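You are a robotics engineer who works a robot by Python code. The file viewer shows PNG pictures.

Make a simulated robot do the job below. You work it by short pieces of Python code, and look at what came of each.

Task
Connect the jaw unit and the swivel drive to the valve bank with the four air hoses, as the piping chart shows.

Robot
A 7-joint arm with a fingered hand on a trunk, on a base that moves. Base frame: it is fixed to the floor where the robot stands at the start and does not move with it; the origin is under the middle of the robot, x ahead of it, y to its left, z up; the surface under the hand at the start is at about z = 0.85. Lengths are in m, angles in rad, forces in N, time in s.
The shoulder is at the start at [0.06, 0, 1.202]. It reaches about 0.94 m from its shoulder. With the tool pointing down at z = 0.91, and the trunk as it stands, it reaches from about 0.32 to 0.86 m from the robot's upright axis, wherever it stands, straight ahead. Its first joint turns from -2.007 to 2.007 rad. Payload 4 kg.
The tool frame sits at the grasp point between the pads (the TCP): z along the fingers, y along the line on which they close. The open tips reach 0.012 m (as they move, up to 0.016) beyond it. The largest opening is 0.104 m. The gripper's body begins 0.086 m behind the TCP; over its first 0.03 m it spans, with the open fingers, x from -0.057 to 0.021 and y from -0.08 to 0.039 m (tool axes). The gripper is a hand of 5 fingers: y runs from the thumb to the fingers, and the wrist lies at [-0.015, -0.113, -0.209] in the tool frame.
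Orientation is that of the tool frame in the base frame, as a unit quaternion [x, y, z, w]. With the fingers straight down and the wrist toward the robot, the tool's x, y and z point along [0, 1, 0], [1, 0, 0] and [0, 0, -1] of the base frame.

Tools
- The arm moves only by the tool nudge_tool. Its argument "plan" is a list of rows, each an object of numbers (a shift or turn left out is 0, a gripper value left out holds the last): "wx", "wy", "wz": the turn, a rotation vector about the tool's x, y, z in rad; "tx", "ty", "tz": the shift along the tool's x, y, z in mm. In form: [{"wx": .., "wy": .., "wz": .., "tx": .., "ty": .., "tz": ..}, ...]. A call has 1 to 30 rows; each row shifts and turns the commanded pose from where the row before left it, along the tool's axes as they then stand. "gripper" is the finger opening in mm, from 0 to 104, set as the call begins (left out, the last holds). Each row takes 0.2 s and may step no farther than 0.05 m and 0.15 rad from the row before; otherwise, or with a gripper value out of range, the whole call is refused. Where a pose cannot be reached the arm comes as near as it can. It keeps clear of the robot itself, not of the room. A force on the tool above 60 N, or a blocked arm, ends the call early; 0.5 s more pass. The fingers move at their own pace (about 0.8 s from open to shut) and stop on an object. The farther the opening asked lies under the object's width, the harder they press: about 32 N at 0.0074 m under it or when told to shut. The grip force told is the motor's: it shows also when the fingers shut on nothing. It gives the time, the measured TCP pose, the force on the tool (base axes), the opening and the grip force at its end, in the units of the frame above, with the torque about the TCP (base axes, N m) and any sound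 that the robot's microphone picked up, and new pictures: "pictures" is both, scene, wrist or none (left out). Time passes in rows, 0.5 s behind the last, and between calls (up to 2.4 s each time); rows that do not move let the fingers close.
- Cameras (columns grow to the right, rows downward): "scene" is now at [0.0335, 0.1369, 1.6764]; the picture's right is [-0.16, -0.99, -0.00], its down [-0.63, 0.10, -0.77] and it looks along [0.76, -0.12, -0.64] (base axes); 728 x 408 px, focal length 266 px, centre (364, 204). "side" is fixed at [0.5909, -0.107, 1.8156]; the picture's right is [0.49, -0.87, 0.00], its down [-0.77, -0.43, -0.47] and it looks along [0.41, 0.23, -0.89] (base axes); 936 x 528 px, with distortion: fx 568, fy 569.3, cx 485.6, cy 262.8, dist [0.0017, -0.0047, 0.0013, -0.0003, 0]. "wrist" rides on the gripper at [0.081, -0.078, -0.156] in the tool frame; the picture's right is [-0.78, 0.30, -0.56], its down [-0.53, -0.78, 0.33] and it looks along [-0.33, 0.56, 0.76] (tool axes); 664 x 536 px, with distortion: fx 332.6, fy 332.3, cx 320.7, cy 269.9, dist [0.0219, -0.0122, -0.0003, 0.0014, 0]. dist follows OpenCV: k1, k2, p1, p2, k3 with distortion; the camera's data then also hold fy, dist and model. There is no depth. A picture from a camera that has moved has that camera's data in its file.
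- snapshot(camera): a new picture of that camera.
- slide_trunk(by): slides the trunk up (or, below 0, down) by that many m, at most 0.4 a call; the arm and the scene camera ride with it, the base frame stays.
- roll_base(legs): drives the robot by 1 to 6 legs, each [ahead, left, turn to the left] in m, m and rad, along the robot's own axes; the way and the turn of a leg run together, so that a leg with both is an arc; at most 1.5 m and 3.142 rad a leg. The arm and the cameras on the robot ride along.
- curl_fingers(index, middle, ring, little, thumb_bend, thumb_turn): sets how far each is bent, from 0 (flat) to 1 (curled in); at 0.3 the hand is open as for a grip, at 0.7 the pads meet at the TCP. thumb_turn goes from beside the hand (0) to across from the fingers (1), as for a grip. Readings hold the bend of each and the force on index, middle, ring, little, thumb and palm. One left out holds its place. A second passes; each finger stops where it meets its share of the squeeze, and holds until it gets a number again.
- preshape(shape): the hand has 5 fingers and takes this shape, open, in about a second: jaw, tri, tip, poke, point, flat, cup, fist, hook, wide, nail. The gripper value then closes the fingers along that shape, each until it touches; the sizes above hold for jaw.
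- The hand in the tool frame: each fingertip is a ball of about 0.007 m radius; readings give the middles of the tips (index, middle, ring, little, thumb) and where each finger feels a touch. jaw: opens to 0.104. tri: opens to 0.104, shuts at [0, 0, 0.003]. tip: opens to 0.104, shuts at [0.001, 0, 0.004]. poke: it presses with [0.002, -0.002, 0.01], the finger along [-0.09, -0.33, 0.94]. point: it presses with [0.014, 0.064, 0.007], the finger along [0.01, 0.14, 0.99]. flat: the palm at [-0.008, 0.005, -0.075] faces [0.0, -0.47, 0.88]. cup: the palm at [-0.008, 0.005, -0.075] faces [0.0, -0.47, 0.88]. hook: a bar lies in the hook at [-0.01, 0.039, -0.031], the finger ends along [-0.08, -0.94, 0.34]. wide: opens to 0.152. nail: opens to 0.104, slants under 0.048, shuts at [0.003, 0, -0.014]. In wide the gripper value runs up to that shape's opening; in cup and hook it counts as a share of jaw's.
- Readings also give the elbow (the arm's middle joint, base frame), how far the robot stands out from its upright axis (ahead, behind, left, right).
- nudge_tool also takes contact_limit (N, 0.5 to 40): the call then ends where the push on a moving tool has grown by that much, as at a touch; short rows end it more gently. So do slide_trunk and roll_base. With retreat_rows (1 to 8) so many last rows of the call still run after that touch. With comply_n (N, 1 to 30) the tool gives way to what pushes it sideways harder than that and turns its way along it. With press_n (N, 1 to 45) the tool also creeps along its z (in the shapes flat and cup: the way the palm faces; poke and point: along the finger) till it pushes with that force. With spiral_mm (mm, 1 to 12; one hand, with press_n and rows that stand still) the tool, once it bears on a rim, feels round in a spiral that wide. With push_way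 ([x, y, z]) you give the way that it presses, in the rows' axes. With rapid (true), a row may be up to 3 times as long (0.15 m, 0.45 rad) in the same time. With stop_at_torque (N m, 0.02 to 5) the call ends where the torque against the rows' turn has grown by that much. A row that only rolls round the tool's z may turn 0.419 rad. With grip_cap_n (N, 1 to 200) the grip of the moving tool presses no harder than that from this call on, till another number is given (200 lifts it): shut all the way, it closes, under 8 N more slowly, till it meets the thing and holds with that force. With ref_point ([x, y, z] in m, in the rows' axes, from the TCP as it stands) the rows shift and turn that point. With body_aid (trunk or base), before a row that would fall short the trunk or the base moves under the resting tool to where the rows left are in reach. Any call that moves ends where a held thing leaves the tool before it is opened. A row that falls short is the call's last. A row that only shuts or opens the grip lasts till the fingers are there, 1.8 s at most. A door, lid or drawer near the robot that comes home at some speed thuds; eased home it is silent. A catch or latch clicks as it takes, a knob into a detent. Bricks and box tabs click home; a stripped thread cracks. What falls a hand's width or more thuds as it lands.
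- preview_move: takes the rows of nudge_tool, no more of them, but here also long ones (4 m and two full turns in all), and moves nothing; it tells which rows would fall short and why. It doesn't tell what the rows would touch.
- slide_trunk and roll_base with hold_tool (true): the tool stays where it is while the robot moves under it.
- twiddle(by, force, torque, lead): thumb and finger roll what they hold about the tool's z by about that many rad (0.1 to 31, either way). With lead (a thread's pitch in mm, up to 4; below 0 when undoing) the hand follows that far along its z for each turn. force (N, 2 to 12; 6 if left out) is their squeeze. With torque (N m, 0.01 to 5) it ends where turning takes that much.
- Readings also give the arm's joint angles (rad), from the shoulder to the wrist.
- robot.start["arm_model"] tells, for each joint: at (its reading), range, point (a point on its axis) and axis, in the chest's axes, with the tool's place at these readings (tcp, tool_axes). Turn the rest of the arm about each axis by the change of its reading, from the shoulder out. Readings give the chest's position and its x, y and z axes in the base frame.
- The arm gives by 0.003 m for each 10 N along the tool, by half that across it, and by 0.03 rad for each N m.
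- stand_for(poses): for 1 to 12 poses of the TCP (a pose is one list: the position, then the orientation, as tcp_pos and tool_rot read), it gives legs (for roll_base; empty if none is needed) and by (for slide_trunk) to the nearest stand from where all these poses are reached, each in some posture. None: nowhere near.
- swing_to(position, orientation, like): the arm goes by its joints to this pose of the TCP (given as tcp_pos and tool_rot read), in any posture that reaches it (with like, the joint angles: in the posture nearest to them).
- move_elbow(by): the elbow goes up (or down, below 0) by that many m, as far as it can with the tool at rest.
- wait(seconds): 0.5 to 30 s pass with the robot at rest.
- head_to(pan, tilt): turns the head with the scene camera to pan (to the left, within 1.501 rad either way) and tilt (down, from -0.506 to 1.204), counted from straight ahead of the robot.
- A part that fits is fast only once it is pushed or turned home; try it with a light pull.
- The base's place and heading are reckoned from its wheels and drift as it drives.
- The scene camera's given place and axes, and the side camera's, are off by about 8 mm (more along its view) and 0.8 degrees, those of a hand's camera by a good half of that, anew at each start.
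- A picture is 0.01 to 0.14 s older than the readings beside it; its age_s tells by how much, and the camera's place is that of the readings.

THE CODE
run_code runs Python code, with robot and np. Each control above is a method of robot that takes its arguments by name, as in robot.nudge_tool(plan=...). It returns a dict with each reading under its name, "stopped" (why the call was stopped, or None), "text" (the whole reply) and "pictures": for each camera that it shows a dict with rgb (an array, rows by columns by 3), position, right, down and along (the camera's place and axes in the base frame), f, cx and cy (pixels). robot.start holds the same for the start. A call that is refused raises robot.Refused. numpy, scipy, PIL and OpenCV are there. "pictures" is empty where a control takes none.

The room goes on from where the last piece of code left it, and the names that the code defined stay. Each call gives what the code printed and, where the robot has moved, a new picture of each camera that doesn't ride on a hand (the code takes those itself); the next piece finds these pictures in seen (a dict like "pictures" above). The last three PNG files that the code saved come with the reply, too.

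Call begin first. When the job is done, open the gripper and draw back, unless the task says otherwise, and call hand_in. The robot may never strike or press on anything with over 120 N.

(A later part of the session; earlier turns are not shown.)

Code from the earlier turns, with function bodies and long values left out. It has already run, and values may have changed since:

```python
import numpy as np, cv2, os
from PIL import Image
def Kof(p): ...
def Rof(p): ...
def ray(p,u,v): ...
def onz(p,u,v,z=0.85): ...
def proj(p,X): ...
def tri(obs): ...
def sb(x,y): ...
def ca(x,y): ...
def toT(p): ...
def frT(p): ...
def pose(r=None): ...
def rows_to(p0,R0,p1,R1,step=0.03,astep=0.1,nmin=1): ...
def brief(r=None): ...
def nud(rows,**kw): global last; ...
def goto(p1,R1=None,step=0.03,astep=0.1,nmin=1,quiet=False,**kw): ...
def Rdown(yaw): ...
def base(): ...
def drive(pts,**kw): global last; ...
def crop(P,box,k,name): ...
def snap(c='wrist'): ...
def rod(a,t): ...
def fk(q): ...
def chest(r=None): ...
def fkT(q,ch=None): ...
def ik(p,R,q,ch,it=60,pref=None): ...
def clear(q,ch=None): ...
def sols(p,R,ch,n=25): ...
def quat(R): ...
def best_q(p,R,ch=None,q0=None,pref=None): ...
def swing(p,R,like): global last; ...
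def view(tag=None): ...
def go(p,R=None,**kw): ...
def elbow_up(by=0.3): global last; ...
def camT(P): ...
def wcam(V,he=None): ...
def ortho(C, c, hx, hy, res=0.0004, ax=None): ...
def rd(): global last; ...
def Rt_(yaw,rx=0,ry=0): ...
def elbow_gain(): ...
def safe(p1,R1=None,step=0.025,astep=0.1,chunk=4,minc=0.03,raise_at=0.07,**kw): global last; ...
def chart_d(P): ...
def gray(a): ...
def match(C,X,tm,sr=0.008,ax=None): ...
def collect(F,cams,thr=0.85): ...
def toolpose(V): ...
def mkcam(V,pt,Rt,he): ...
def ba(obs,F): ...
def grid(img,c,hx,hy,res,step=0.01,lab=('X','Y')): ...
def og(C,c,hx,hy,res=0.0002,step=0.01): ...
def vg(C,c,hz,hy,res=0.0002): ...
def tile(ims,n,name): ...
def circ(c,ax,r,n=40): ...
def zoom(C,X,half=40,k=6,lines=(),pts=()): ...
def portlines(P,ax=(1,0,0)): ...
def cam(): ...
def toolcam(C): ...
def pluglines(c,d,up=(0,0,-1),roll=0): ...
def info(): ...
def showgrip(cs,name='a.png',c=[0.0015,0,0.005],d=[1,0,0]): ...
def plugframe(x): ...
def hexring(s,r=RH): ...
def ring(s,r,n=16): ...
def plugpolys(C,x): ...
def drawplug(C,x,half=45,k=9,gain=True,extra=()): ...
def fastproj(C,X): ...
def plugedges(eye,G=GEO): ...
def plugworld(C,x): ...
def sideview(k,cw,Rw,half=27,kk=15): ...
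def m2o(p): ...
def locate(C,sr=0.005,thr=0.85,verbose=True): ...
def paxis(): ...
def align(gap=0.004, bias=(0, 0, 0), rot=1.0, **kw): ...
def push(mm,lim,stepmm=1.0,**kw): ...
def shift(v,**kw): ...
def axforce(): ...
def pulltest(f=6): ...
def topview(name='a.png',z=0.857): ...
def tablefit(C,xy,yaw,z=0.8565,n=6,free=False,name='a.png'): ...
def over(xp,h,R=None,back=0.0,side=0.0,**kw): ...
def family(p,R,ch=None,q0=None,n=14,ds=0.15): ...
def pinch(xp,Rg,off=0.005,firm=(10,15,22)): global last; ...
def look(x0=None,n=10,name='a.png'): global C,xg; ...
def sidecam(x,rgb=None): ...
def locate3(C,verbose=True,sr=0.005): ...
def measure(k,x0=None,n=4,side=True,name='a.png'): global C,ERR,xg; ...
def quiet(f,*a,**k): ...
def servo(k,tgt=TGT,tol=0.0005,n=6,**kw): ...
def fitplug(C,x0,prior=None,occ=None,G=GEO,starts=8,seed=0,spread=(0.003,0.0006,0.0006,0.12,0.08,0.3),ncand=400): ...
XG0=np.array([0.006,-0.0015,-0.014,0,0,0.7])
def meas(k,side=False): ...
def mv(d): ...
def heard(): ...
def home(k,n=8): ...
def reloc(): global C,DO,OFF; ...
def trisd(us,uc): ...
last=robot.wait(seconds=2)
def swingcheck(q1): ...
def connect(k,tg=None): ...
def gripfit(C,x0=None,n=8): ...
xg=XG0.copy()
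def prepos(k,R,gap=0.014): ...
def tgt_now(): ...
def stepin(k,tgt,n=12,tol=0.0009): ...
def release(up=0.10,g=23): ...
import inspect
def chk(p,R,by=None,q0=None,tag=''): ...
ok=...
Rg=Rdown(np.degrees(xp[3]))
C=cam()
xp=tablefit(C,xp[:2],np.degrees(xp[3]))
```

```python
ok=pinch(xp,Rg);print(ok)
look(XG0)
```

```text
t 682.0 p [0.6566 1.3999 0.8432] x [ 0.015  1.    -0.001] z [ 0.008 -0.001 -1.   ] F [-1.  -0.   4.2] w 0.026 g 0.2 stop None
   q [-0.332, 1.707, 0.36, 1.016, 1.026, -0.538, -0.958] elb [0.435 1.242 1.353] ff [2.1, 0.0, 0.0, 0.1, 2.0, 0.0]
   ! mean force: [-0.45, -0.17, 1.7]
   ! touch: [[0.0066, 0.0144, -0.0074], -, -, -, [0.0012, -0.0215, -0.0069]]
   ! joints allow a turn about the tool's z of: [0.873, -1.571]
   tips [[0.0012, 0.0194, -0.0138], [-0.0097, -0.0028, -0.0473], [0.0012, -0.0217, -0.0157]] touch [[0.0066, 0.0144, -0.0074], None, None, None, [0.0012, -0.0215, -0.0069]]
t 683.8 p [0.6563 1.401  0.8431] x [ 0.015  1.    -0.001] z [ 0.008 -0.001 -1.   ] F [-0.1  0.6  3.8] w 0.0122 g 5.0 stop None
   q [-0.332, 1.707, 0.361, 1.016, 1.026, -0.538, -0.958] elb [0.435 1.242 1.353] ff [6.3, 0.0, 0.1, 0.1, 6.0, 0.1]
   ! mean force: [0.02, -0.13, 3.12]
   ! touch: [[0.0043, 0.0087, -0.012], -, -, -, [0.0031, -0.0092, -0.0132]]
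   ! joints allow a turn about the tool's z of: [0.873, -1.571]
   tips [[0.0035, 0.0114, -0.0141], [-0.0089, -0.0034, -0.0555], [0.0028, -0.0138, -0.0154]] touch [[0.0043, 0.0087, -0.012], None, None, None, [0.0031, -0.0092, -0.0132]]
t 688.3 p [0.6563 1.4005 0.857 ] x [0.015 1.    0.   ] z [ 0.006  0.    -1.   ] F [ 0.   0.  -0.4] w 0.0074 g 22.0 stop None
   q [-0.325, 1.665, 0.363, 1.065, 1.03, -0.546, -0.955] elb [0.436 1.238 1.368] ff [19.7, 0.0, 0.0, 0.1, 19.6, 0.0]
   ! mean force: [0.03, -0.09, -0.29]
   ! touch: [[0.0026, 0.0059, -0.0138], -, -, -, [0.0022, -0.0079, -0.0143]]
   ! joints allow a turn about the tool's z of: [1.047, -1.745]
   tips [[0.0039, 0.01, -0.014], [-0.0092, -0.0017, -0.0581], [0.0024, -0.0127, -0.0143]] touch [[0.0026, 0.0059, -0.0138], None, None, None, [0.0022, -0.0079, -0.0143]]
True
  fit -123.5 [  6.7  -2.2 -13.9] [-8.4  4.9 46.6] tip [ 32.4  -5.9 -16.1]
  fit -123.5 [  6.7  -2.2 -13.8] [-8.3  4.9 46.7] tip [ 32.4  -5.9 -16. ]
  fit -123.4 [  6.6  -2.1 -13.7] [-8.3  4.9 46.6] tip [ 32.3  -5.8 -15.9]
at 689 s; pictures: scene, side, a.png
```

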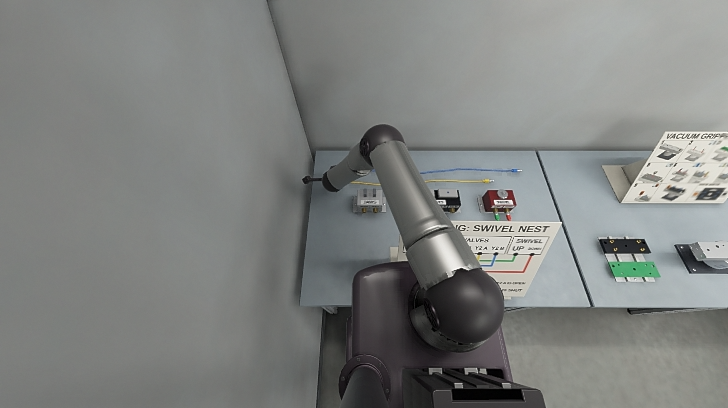

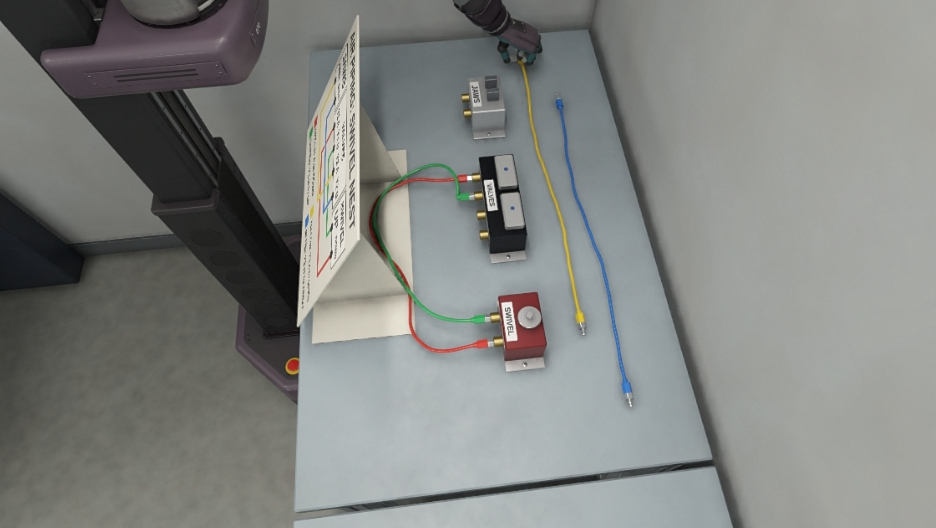

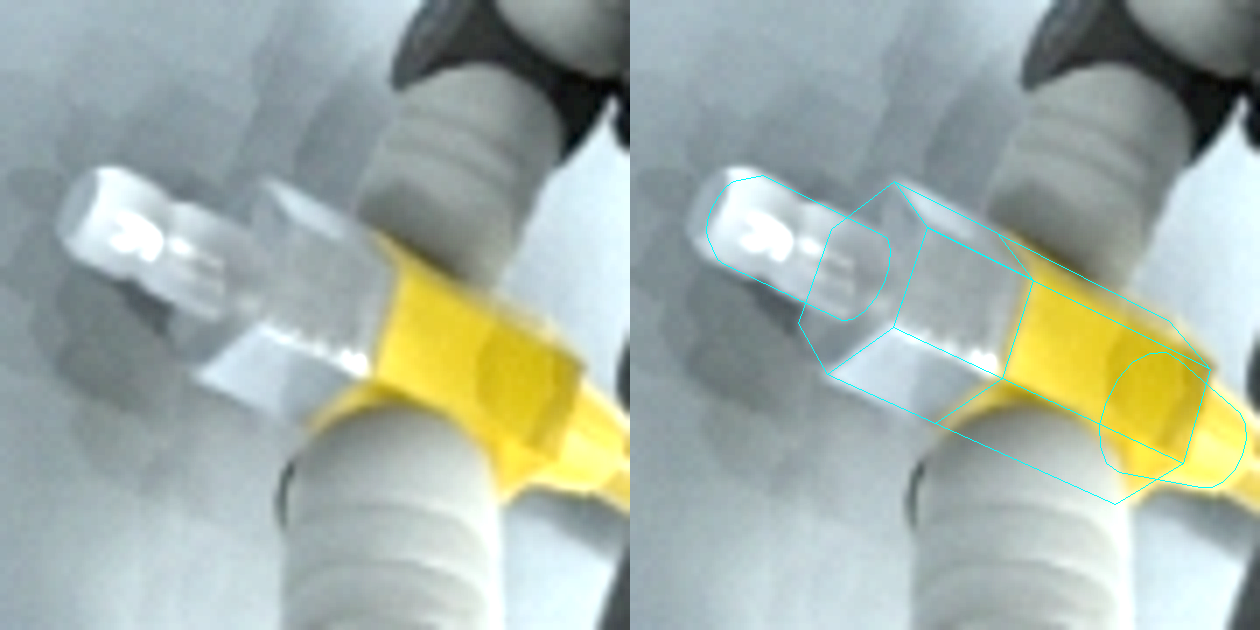

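```python
path=[([0.655,1.39,0.92],90),([0.655,1.35,1.01],80),([0.655,1.27,1.15],60),([0.655,1.16,1.28],40),([0.655,1.03,1.40],25),([0.655,0.94,1.48],15),([0.65,0.90,1.55],10),([0.645,0.90,1.61],10)]
for p,yw in path:
    ok=safe(p,Rdown(yw),step=0.02,chunk=8)
    if not ok or last['gripper_width']<0.005:break
```

```text
t 690.1 p [0.6558 1.3905 0.9211] x [-0.     1.    -0.001] z [-0.003 -0.001 -1.   ] F [-0.2  0.3 -0.8] w 0.0073 g 21.7 stop None
   q [-0.281, 1.48, 0.365, 1.258, 1.059, -0.546, -0.976] elb [0.442 1.224 1.433] ff [19.4, 0.0, 0.0, 0.0, 19.2, 0.0]
   ! touch: [[0.0027, 0.0053, -0.0139], -, -, -, [0.0021, -0.0081, -0.0139]]
   ! joints allow a turn about the tool's z of: [1.396, -2.094]
   clear [(0.164, 0.053)]
t 691.6 p [0.6517 1.3473 1.0107] x [0.171 0.985 0.   ] z [ 0.  0. -1.] F [-0.4 -0.3  0.6] w 0.0072 g 22.5 stop None
   q [-0.199, 1.236, 0.401, 1.485, 1.223, -0.642, -0.983] elb [0.43  1.191 1.513] ff [19.2, 0.0, 0.0, 0.1, 19.1, 0.0]
   ! touch: [[0.0032, 0.0061, -0.014], -, -, -, [0.0033, -0.009, -0.0139]]
   ! joints allow a turn about the tool's z of: [1.92, -2.793]
   clear [(0.196, 0.082)]
t 693.8 p [0.6548 1.2712 1.1504] x [0.497 0.868 0.002] z [ 0.003  0.001 -1.   ] F [-0.9 -0.1 -0.4] w 0.0072 g 21.7 stop None
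   q [-0.056, 0.901, 0.483, 1.634, 1.642, -0.812, -1.131] elb [0.381 1.142 1.62 ] ff [19.1, 0.1, 0.0, 0.0, 19.1, 0.1]
   ! touch: [[0.0038, 0.0064, -0.014], -, -, -, [0.0036, -0.0091, -0.0143]]
   ! joints allow a turn about the tool's z of: [5.236, -3.84]
   clear [(0.236, 0.12)]
t 696.9 p [0.6554 1.1602 1.2813] x [ 0.768  0.641 -0.004] z [-0.004 -0.002 -1.   ] F [ 0.3  0.6 -0.7] w 0.0072 g 22.2 stop None
   q [0.164, 0.637, 0.557, 1.618, 1.991, -1.014, -1.337] elb [0.312 1.096 1.682] ff [19.1, 0.0, 0.1, 0.0, 18.9, 0.1]
   ! touch: [[0.0037, 0.0061, -0.0138], -, -, -, [0.0035, -0.0083, -0.0138]]
   ! joints allow a turn about the tool's z of: [1.92, -1.396]
   clear [(0.24, 0.12), (0.241, 0.121)]
t 700.1 p [0.6562 1.0305 1.3981] x [0.907 0.421 0.004] z [ 0.003  0.003 -1.   ] F [ 0.7 -0.2  0.6] w 0.0072 g 22.2 stop None
   q [0.389, 0.499, 0.56, 1.436, 2.194, -1.187, -1.587] elb [0.261 1.064 1.708] ff [19.1, 0.0, 0.1, 0.0, 18.9, 0.0]
   ! touch: [[0.0037, 0.0061, -0.0141], -, -, -, [0.0043, -0.0081, -0.0143]]
   ! joints allow a turn about the tool's z of: [1.222, -1.396]
   clear [(0.241, 0.112), (0.241, 0.098)]
t 702.1 p [0.6545 0.9396 1.4809] x [0.964 0.265 0.003] z [ 0.002  0.004 -1.   ] F [ 0.3  0.8 -0.5] w 0.0072 g 22.2 stop None
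   q [0.49, 0.511, 0.534, 1.159, 2.262, -1.37, -1.772] elb [0.255 1.046 1.705] ff [19.9, 0.0, 0.0, 0.1, 19.7, 0.1]
   ! touch: [[0.0026, 0.0062, -0.0138], -, -, -, [0.0035, -0.0087, -0.0139]]
   ! joints allow a turn about the tool's z of: [0.873, -1.047]
   clear [(0.24, 0.08)]
t 703.9 p [0.6483 0.899  1.5489] x [ 0.986  0.168 -0.001] z [-0.001 -0.003 -1.   ] F [ 0.4 -0.3 -1. ] w 0.0071 g 22.0 stop None
   q [0.487, 0.557, 0.515, 0.888, 2.251, -1.555, -1.888] elb [0.27  1.044 1.696] ff [19.8, 0.1, 0.1, 0.1, 19.6, 0.0]
   ! touch: [[0.0022, 0.0051, -0.013], -, -, -, [0.0028, -0.0086, -0.0142]]
   ! joints allow a turn about the tool's z of: [0.524, -1.047]
   clear [(0.24, 0.074)]
t 705.3 p [0.6472 0.8997 1.6113] x [ 0.986  0.168 -0.001] z [-0.001 -0.003 -1.   ] F [-0.   0.1  0.2] w 0.0071 g 22.0 stop None
   q [0.419, 0.607, 0.511, 0.611, 2.208, -1.719, -2.032] elb [0.289 1.047 1.687] ff [19.8, 0.1, 0.0, 0.0, 19.7, 0.0]
   ! touch: [[0.002, 0.0058, -0.0127], -, -, -, [0.003, -0.0084, -0.0138]]
   ! joints allow a turn about the tool's z of: [0.349, -1.047]
   clear [(0.24, 0.077)]
at 705 s; pictures: scene, side
```

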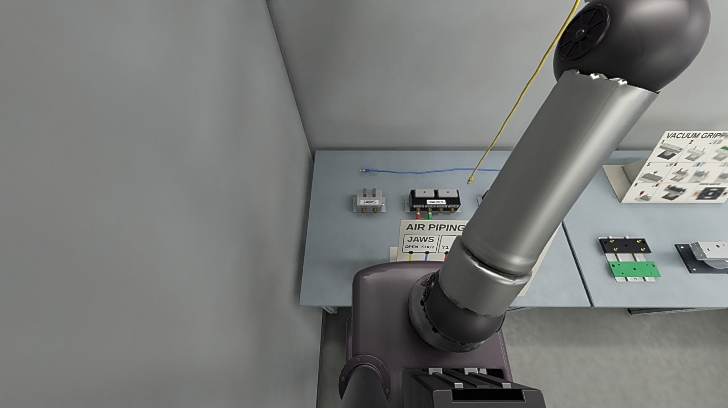

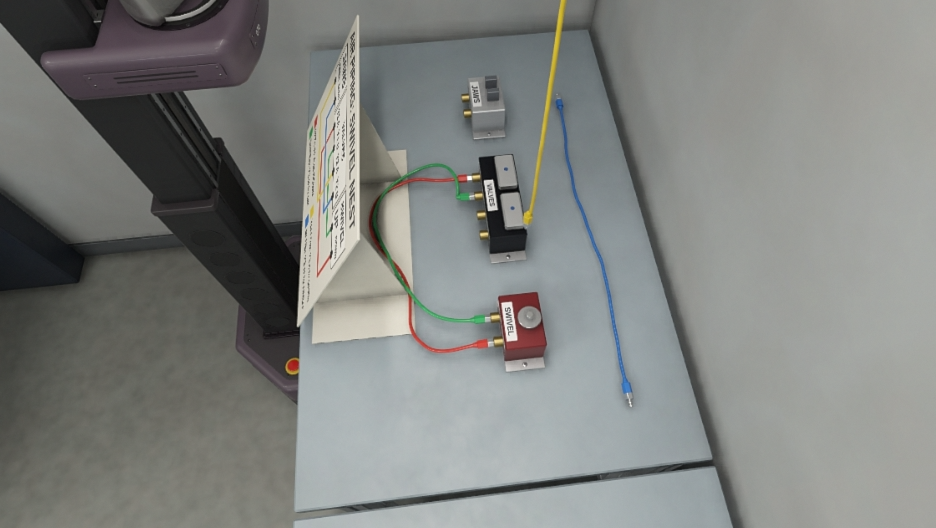

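```python
robot.wait(seconds=2);rd()
for p,yw in [([0.63,0.96,1.645],12),([0.56,1.15,1.65],20),([0.44,1.29,1.64],30),([0.39,1.335,1.60],35)]:
    ok=safe(p,Rdown(yw),step=0.01,chunk=15)
    if not ok or last['gripper_width']<0.005:break
robot.wait(seconds=3);rd()
```

```text
t 711.1 p [0.6292 0.9618 1.645 ] x [ 0.978  0.211 -0.001] z [-0.001 -0.003 -1.   ] F [-0.4  0.  -1.3] w 0.0072 g 21.5 stop None
   q [0.34, 0.531, 0.539, 0.632, 2.199, -1.805, -2.016] elb [0.272 1.071 1.7  ] ff [19.6, 0.1, 0.0, 0.1, 19.4, 0.1]
   ! touch: [[0.0021, 0.0067, -0.0138], -, -, -, [0.0035, -0.0088, -0.0132]]
   ! joints allow a turn about the tool's z of: [0.175, -1.047]
   clear [(0.24, 0.098)]
t 716.7 p [0.56   1.1501 1.6501] x [0.941 0.339 0.002] z [ 0.002  0.001 -1.   ] F [ 0.4 -0.5 -0.8] w 0.0076 g 21.9 stop None
   q [0.119, 0.291, 0.632, 0.965, 2.272, -1.899, -1.738] elb [0.204 1.118 1.737] ff [21.1, 0.0, 0.1, 0.1, 19.7, 0.1]
   ! touch: [[0.0042, 0.0049, -0.0148], -, -, -, [0.0027, -0.0091, -0.014]]
   ! joints allow a turn about the tool's z of: [0.175, -0.873]
   clear [(0.242, 0.143), (0.242, 0.182)]
t 722.5 p [0.4405 1.2891 1.6401] x [0.869 0.495 0.001] z [ 0.003 -0.003 -1.   ] F [ 0.6 -0.6 -0.5] w 0.0067 g 22.3 stop None
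   q [-0.073, 0.105, 0.787, 1.208, 2.382, -1.986, -1.506] elb [0.143 1.135 1.748] ff [20.5, 0.1, 0.0, 0.0, 20.3, 0.1]
   ! touch: [[0.0035, 0.0049, -0.0143], -, -, -, [0.0037, -0.0089, -0.0139]]
   ! joints allow a turn about the tool's z of: [0.0, -1.047]
   clear [(0.243, 0.198), (0.243, 0.123)]
t 724.8 p [0.3902 1.3351 1.5999] x [ 0.818  0.575 -0.001] z [ 0.001 -0.004 -1.   ] F [-0.5  0.2 -0.6] w 0.0067 g 22.3 stop None
   q [-0.14, 0.033, 0.848, 1.382, 2.471, -1.922, -1.381] elb [0.117 1.132 1.75 ] ff [20.5, 0.1, 0.0, 0.0, 20.2, 0.0]
   ! touch: [[0.0034, 0.0053, -0.0147], -, -, -, [0.0025, -0.0087, -0.014]]
   ! joints allow a turn about the tool's z of: [0.0, -1.222]
   clear [(0.243, 0.074)]
at 728 s; pictures: scene, side
```

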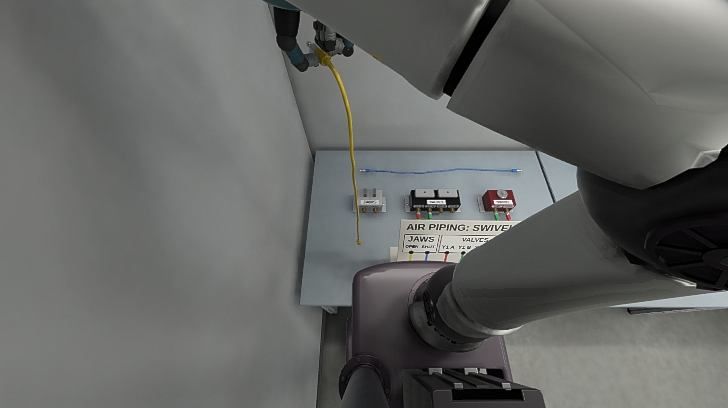

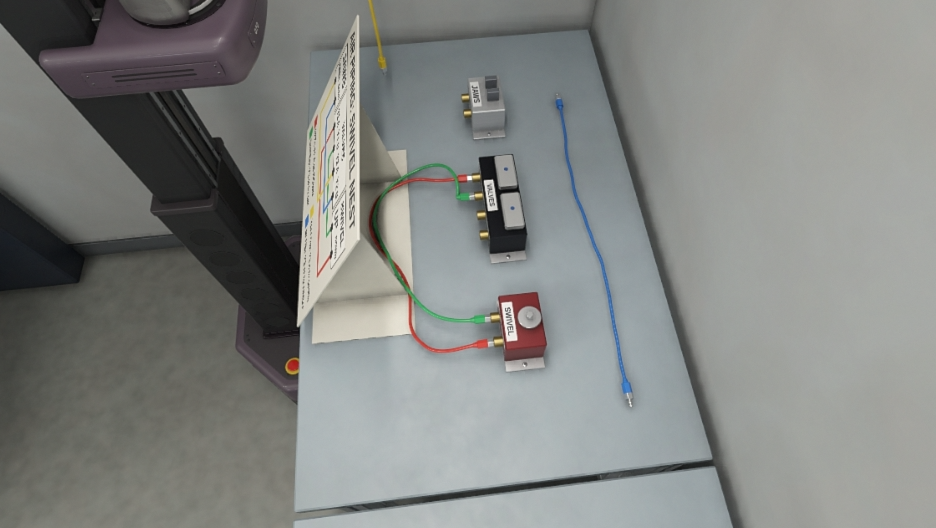

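```python
print(trisd((382.5,64),(358.5,242)))
look(xg)
robot.wait(seconds=2);rd()
crop(snap('side'),(320,0,480,120),5,'s.png');crop(snap('scene'),(310,190,410,270),8,'c.png')
```

```text
(array([0.3491, 1.2995, 0.9817]), [0.0012, 0.0012])
  fit -119.7 [  8.3  -2.9 -15.5] [-5.3  8.8 39.7] tip [ 33.9  -5.3 -19.5]
  fit -119.7 [  8.3  -2.9 -15.5] [-5.3  8.8 39.8] tip [ 33.9  -5.3 -19.5]
  fit -119.7 [  8.3  -2.9 -15.5] [-5.3  8.8 39.6] tip [ 33.9  -5.3 -19.5]
at 732 s; pictures: scene, side, a.png, s.png, c.png
```

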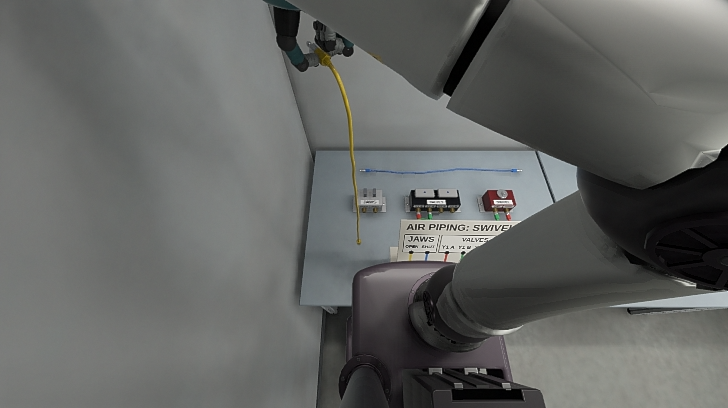

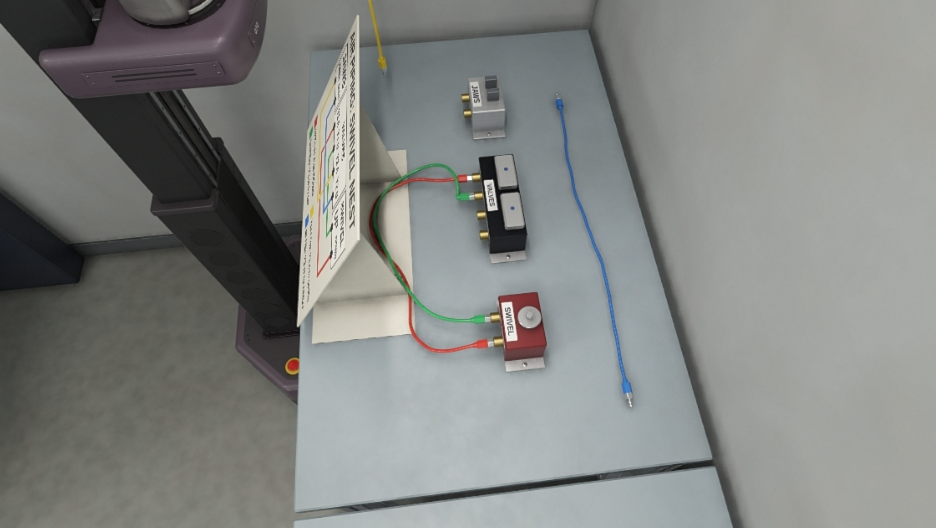

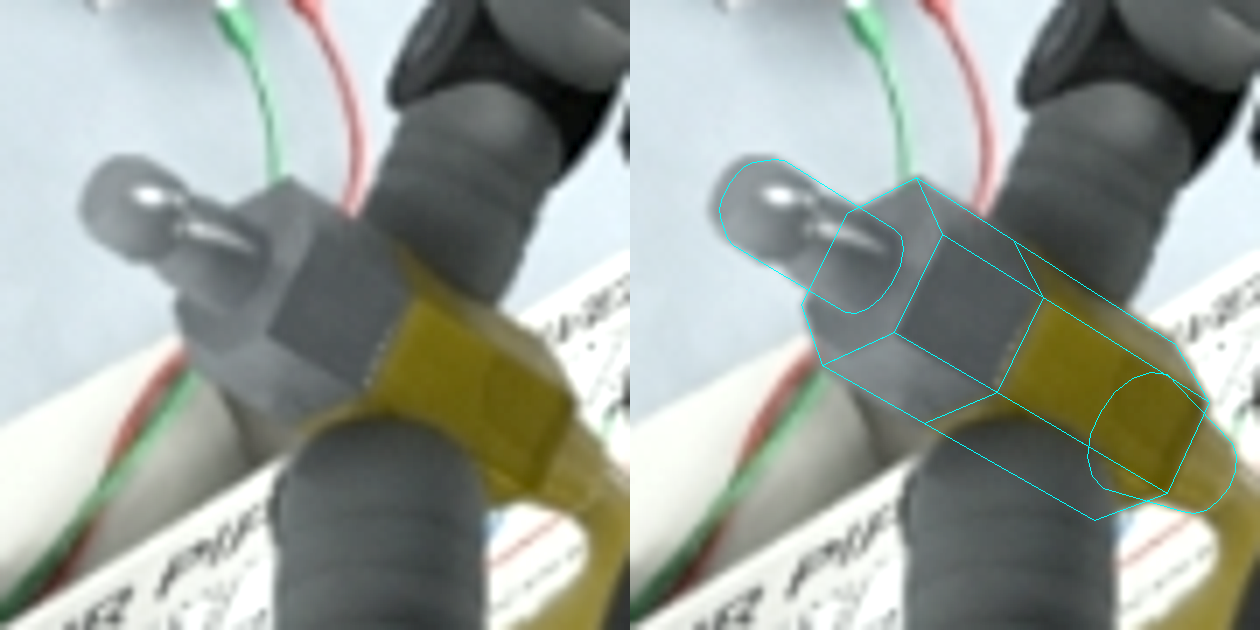

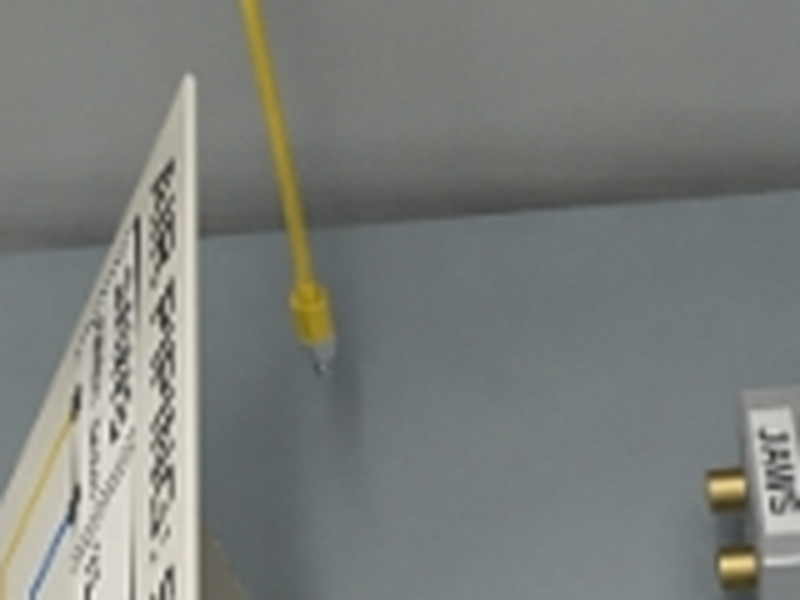

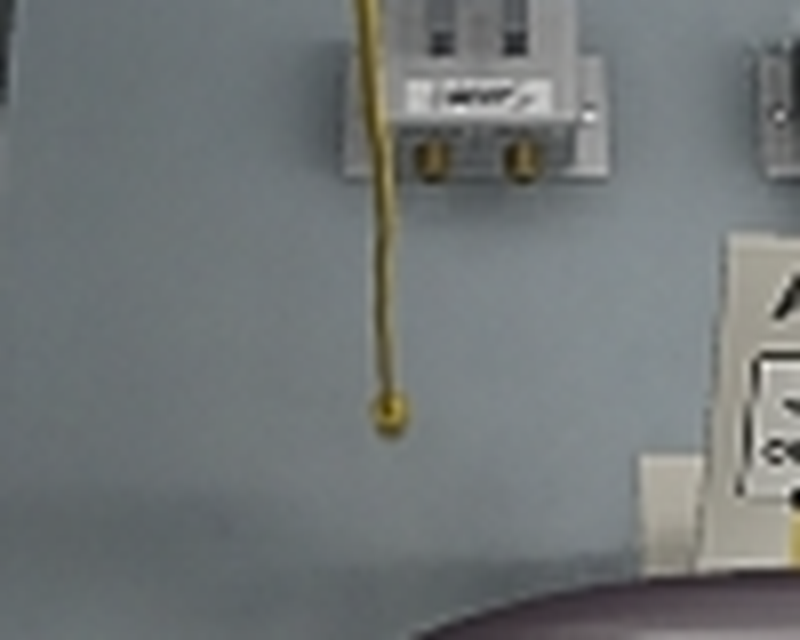

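```python
for p,yw in [([0.40,1.36,1.53],28),([0.40,1.36,1.497],25),([0.405,1.32,1.482],20),([0.415,1.26,1.465],15),([0.43,1.16,1.40],8)]:
    ok=safe(p,Rdown(yw),step=0.01,chunk=15)
    if not ok or last['gripper_width']<0.005:break
topview('top.png')
```

```text
t 733.6 p [0.398  1.3606 1.531 ] x [0.881 0.473 0.003] z [-0.001  0.007 -1.   ] F [ 0.5 -0.6  0. ] w 0.0067 g 22.0 stop None
   q [-0.218, 0.166, 0.867, 1.478, 2.459, -1.888, -1.075] elb [0.161 1.143 1.746] ff [20.2, 0.0, 0.1, 0.0, 20.0, 0.0]
   ! touch: [[0.0036, 0.0068, -0.015], -, -, -, [0.0046, -0.0087, -0.0143]]
   ! joints allow a turn about the tool's z of: [0.175, -1.571]
   clear [(0.243, 0.054)]
t 734.9 p [0.4002 1.3593 1.4964] x [ 0.905  0.425 -0.003] z [-0.002 -0.004 -1.   ] F [-0.8  0.7 -0.9] w 0.0067 g 22.2 stop None
   q [-0.236, 0.206, 0.857, 1.546, 2.463, -1.852, -0.965] elb [0.179 1.145 1.745] ff [20.1, 0.1, 0.0, 0.0, 20.0, 0.1]
   ! touch: [[0.0039, 0.0055, -0.0142], -, -, -, [0.0038, -0.0081, -0.0143]]
   ! joints allow a turn about the tool's z of: [0.349, -1.745]
   clear [(0.243, 0.054)]
t 736.6 p [0.4062 1.3202 1.4836] x [ 0.939  0.343 -0.002] z [-0.003  0.    -1.   ] F [ 0.8  0.2 -0.2] w 0.0067 g 21.9 stop None
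   q [-0.145, 0.136, 0.812, 1.634, 2.515, -1.787, -0.979] elb [0.153 1.139 1.749] ff [20.1, 0.0, 0.0, 0.0, 20.0, 0.0]
   ! touch: [[0.0052, 0.0062, -0.015], -, -, -, [0.0042, -0.0083, -0.0139]]
   ! joints allow a turn about the tool's z of: [0.524, -1.396]
   clear [(0.243, 0.093)]
t 738.6 p [0.4143 1.2605 1.4636] x [0.966 0.258 0.   ] z [ 0.  0. -1.] F [ 0.8 -0.1 -0.2] w 0.0067 g 21.7 stop None
   q [-0.03, 0.04, 0.724, 1.763, 2.552, -1.672, -1.044] elb [0.12  1.129 1.749] ff [20.3, 0.0, 0.1, 0.1, 20.1, 0.0]
   ! touch: [[0.0052, 0.0063, -0.0146], -, -, -, [0.004, -0.008, -0.0137]]
   ! joints allow a turn about the tool's z of: [0.873, -1.047]
   clear [(0.243, 0.149)]
t 741.6 p [0.4288 1.1588 1.3984] x [ 0.991  0.136 -0.   ] z [ 0.    -0.004 -1.   ] F [-0.7 -0.4 -0.2] w 0.0057 g 22.4 stop None
   q [0.112, 0.01, 0.569, 1.983, 2.513, -1.415, -1.073] elb [0.111 1.128 1.751] ff [20.9, 0.0, 0.0, 0.0, 20.8, 0.0]
   ! touch: [[0.0052, 0.0073, -0.0137], -, -, -, [0.0044, -0.008, -0.0142]]
   ! joints allow a turn about the tool's z of: [4.189, -0.873]
   clear [(0.243, 0.244)]
at 742 s; pictures: scene, side, top.png
```

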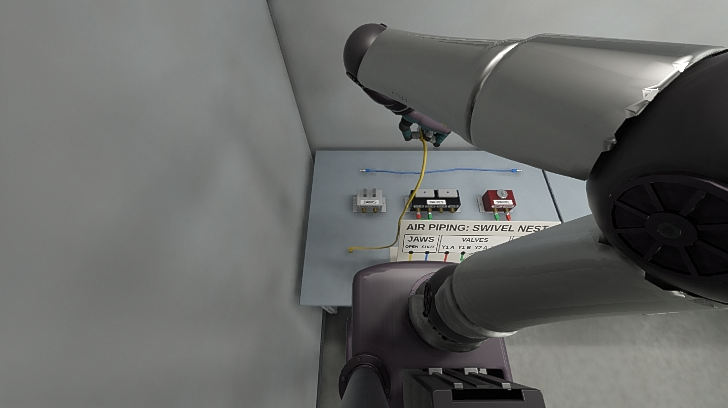

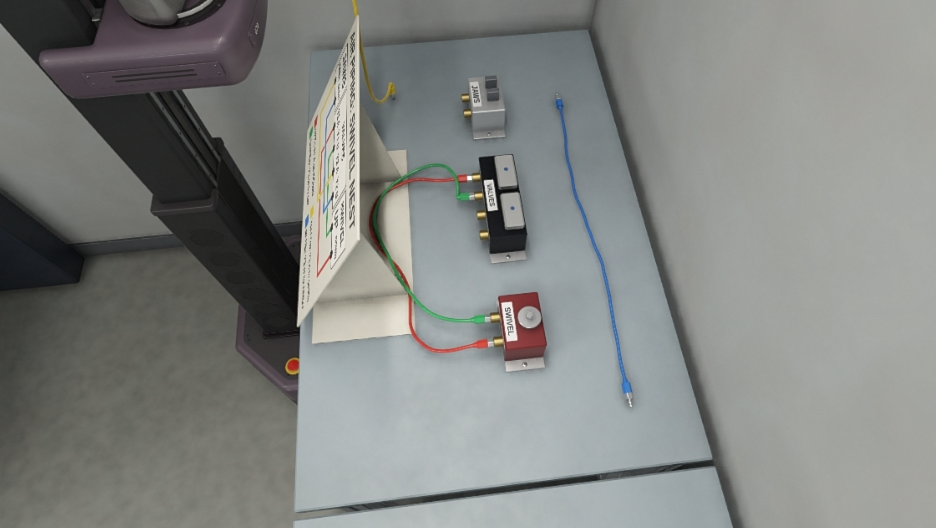

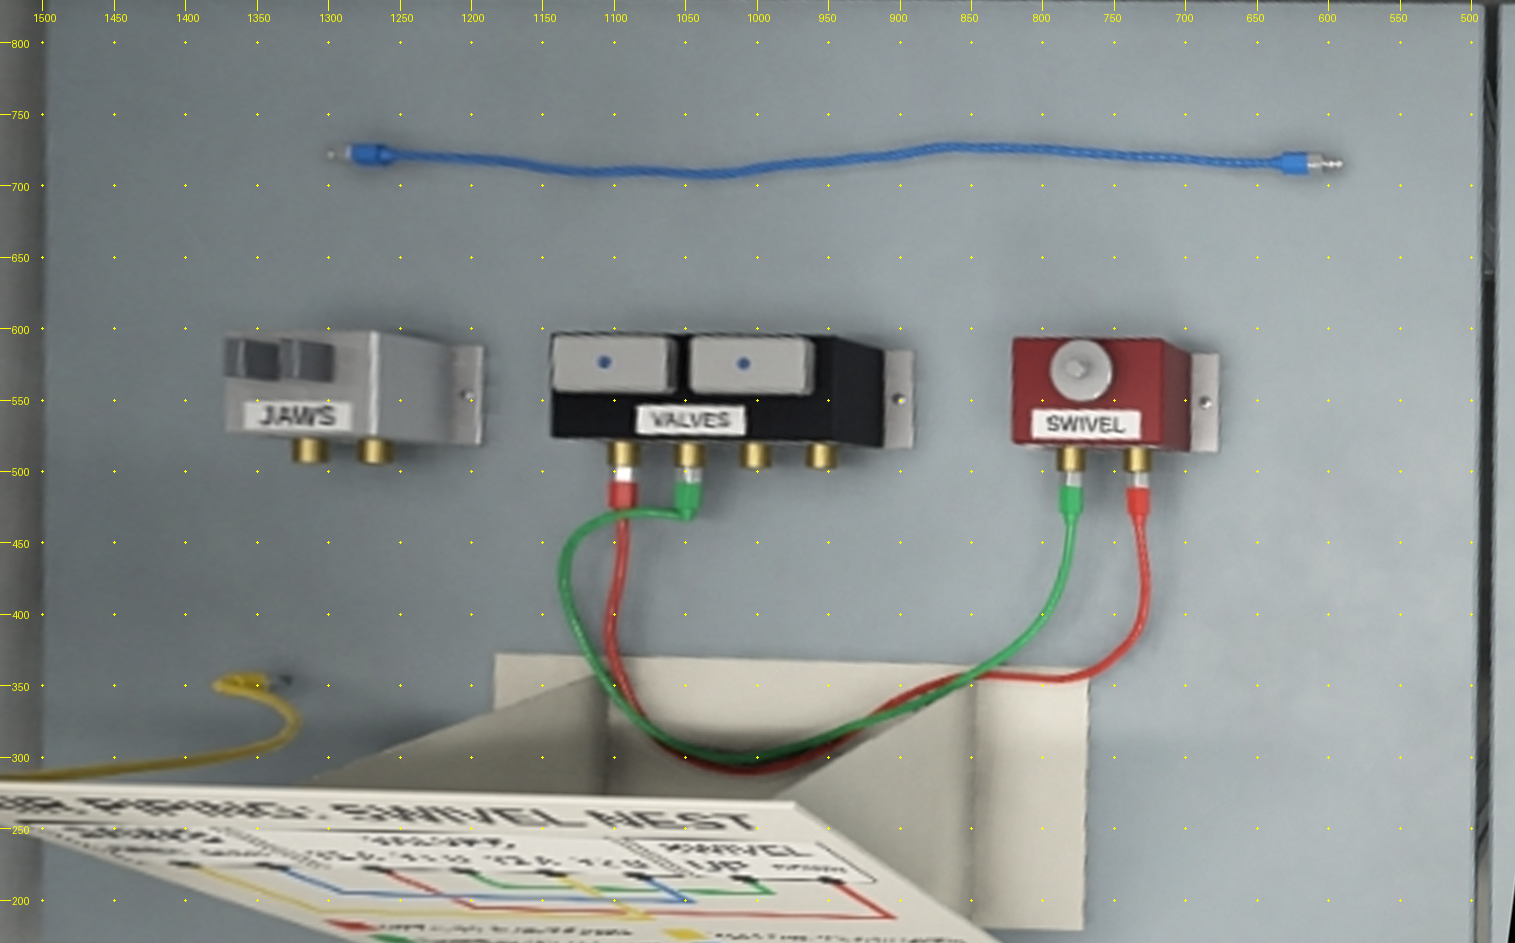

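```python
look(xg);info()
Image.fromarray(C['rgb']).save('w.png')
a=crop(snap('side'),(340,40,440,140),7,'s.png');b=crop(snap('scene'),(330,190,430,290),7,'c.png');tile([np.array(a),np.array(b)],2,'s.png')
look(xg)
```

```text
fit -126.5 [  8.5  -1.9 -15.3] [-0.3  6.8 44.3] tip [ 34.3  -2.  -18.4]
  fit -126.5 [  8.4  -1.8 -15.1] [-0.2  6.7 44.3] tip [ 34.3  -1.9 -18.1]
  fit -126.5 [  8.5  -1.8 -15.2] [-0.2  6.7 44.3] tip [ 34.3  -1.9 -18.2]
   tips [[0.0043, 0.0095, -0.0132], [-0.0092, -0.0017, -0.0581], [0.0042, -0.0117, -0.0161]] touch [[0.0046, 0.0063, -0.0138], None, None, None, [0.0036, -0.008, -0.0136]]
  fit -126.6 [  8.6  -1.9 -15.3] [ 0.6  7.  44.9] tip [ 34.4  -1.6 -18.5]
  fit -126.6 [  8.6  -1.9 -15.3] [ 0.6  7.1 45. ] tip [ 34.4  -1.6 -18.5]
  fit -126.6 [  8.6  -1.9 -15.3] [ 0.6  7.1 45.1] tip [ 34.4  -1.6 -18.5]
at 743 s; pictures: scene, side, c.png, s.png, a.png
```

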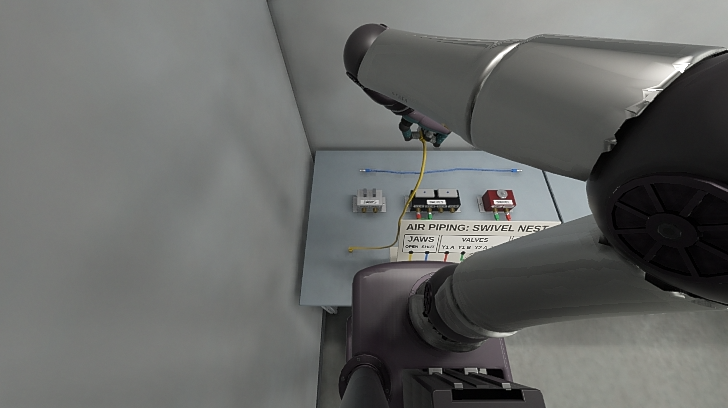

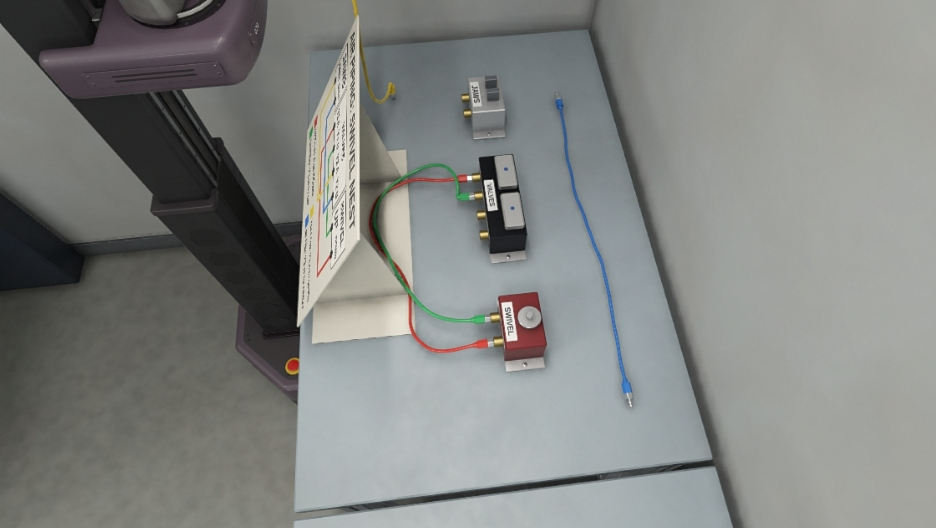

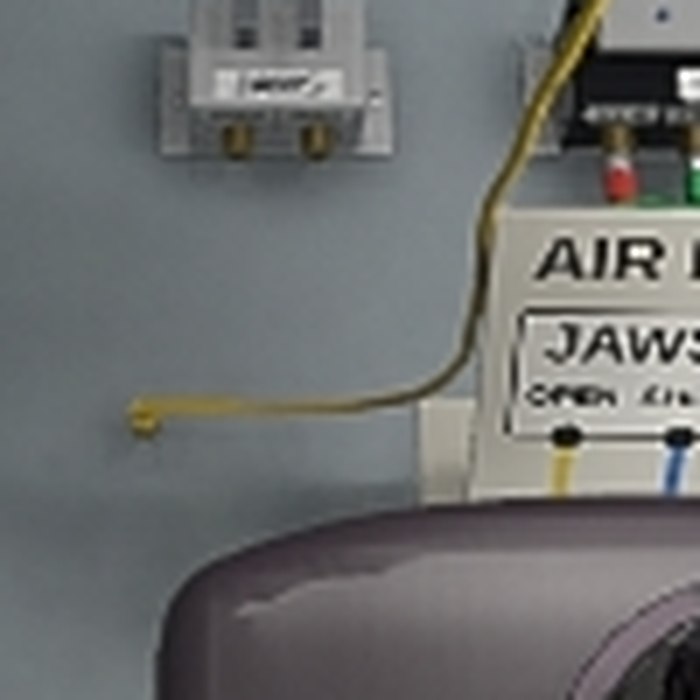

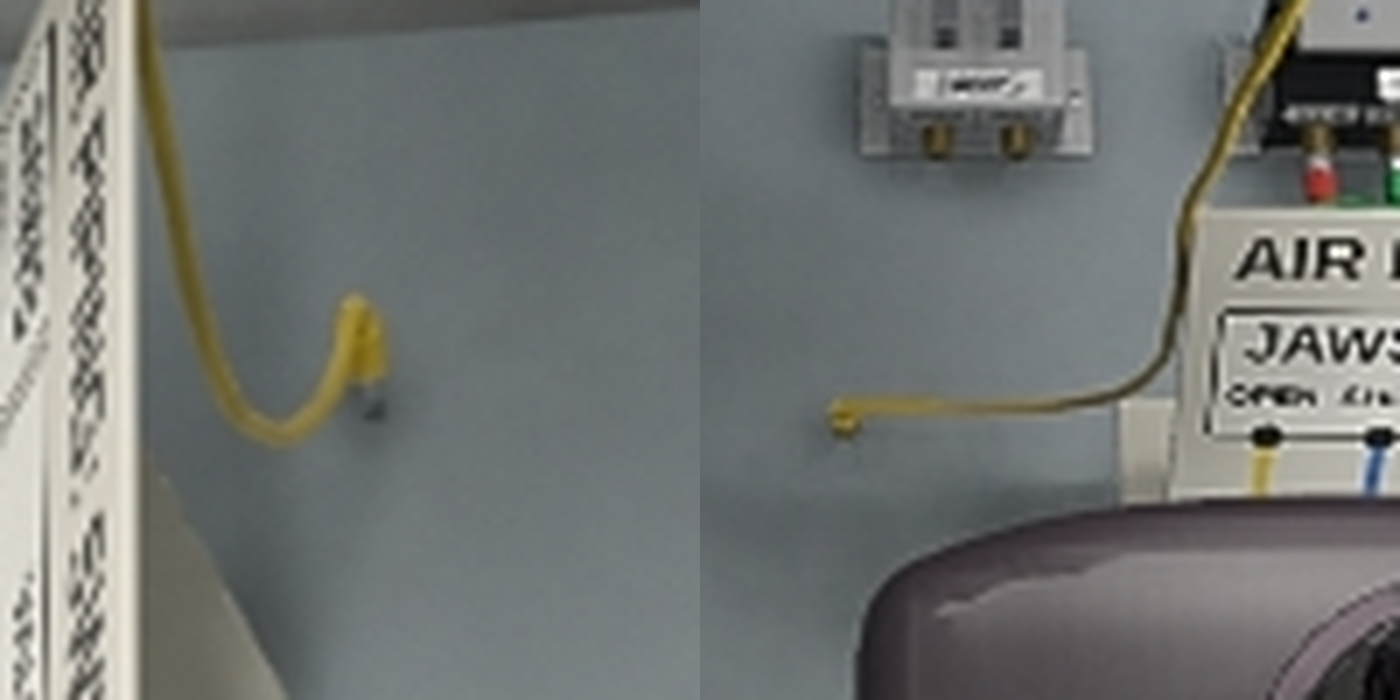

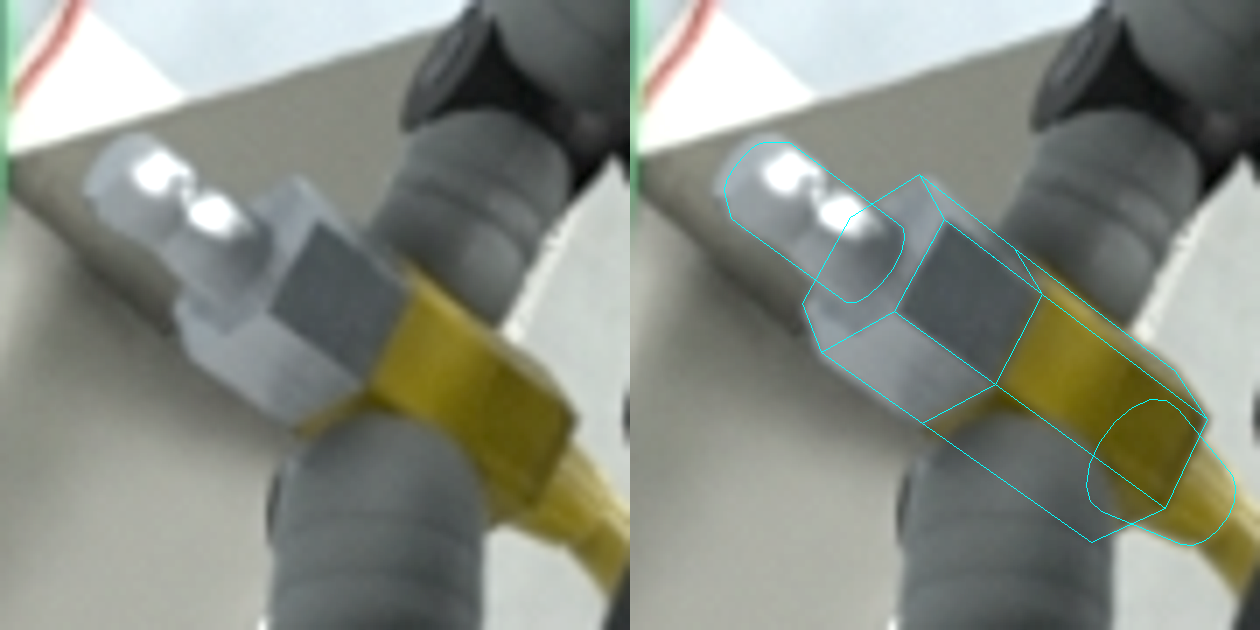

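```python
for p,yw in [([0.455,1.09,1.385],5),([0.47,1.02,1.33],0)]:
    ok=safe(p,Rdown(yw),step=0.01,chunk=15)
    if not ok or last['gripper_width']<0.004:break
a=crop(snap('side'),(340,40,480,180),5,'s.png');b=crop(snap('scene'),(320,140,460,280),5,'c.png');tile([np.array(a),np.array(b)],2,'s.png')
```

```text
t 745.4 p [0.4556 1.089  1.3855] x [0.996 0.088 0.   ] z [-0.     0.004 -1.   ] F [-0.5 -1.1 -0.6] w 0.0065 g 22.1 stop None
   q [0.22, 0.052, 0.452, 1.981, 2.45, -1.29, -1.176] elb [0.127 1.126 1.752] ff [22.3, 0.0, 0.0, 0.0, 21.6, 0.0]
   ! touch: [[0.0034, 0.0064, -0.0132], -, -, -, [0.0036, -0.0074, -0.0143]]
   ! joints allow a turn about the tool's z of: [4.363, -1.222]
   clear [(0.243, 0.258)]
t 747.7 p [0.4722 1.0208 1.3281] x [ 1.     0.004 -0.   ] z [-0.     0.004 -1.   ] F [-0.2  0.8 -1. ] w 0.0065 g 21.4 stop None
   q [0.304, 0.201, 0.354, 2.012, 2.337, -1.126, -1.105] elb [0.174 1.109 1.741] ff [22.4, 0.1, 0.0, 0.0, 21.6, 0.1]
   ! touch: [[0.0031, 0.0061, -0.0136], -, -, -, [0.0037, -0.0085, -0.0143]]
   ! joints allow a turn about the tool's z of: [4.712, -0.873]
   clear [(0.21, 0.234)]
at 748 s; pictures: scene, side, c.png, s.png
```

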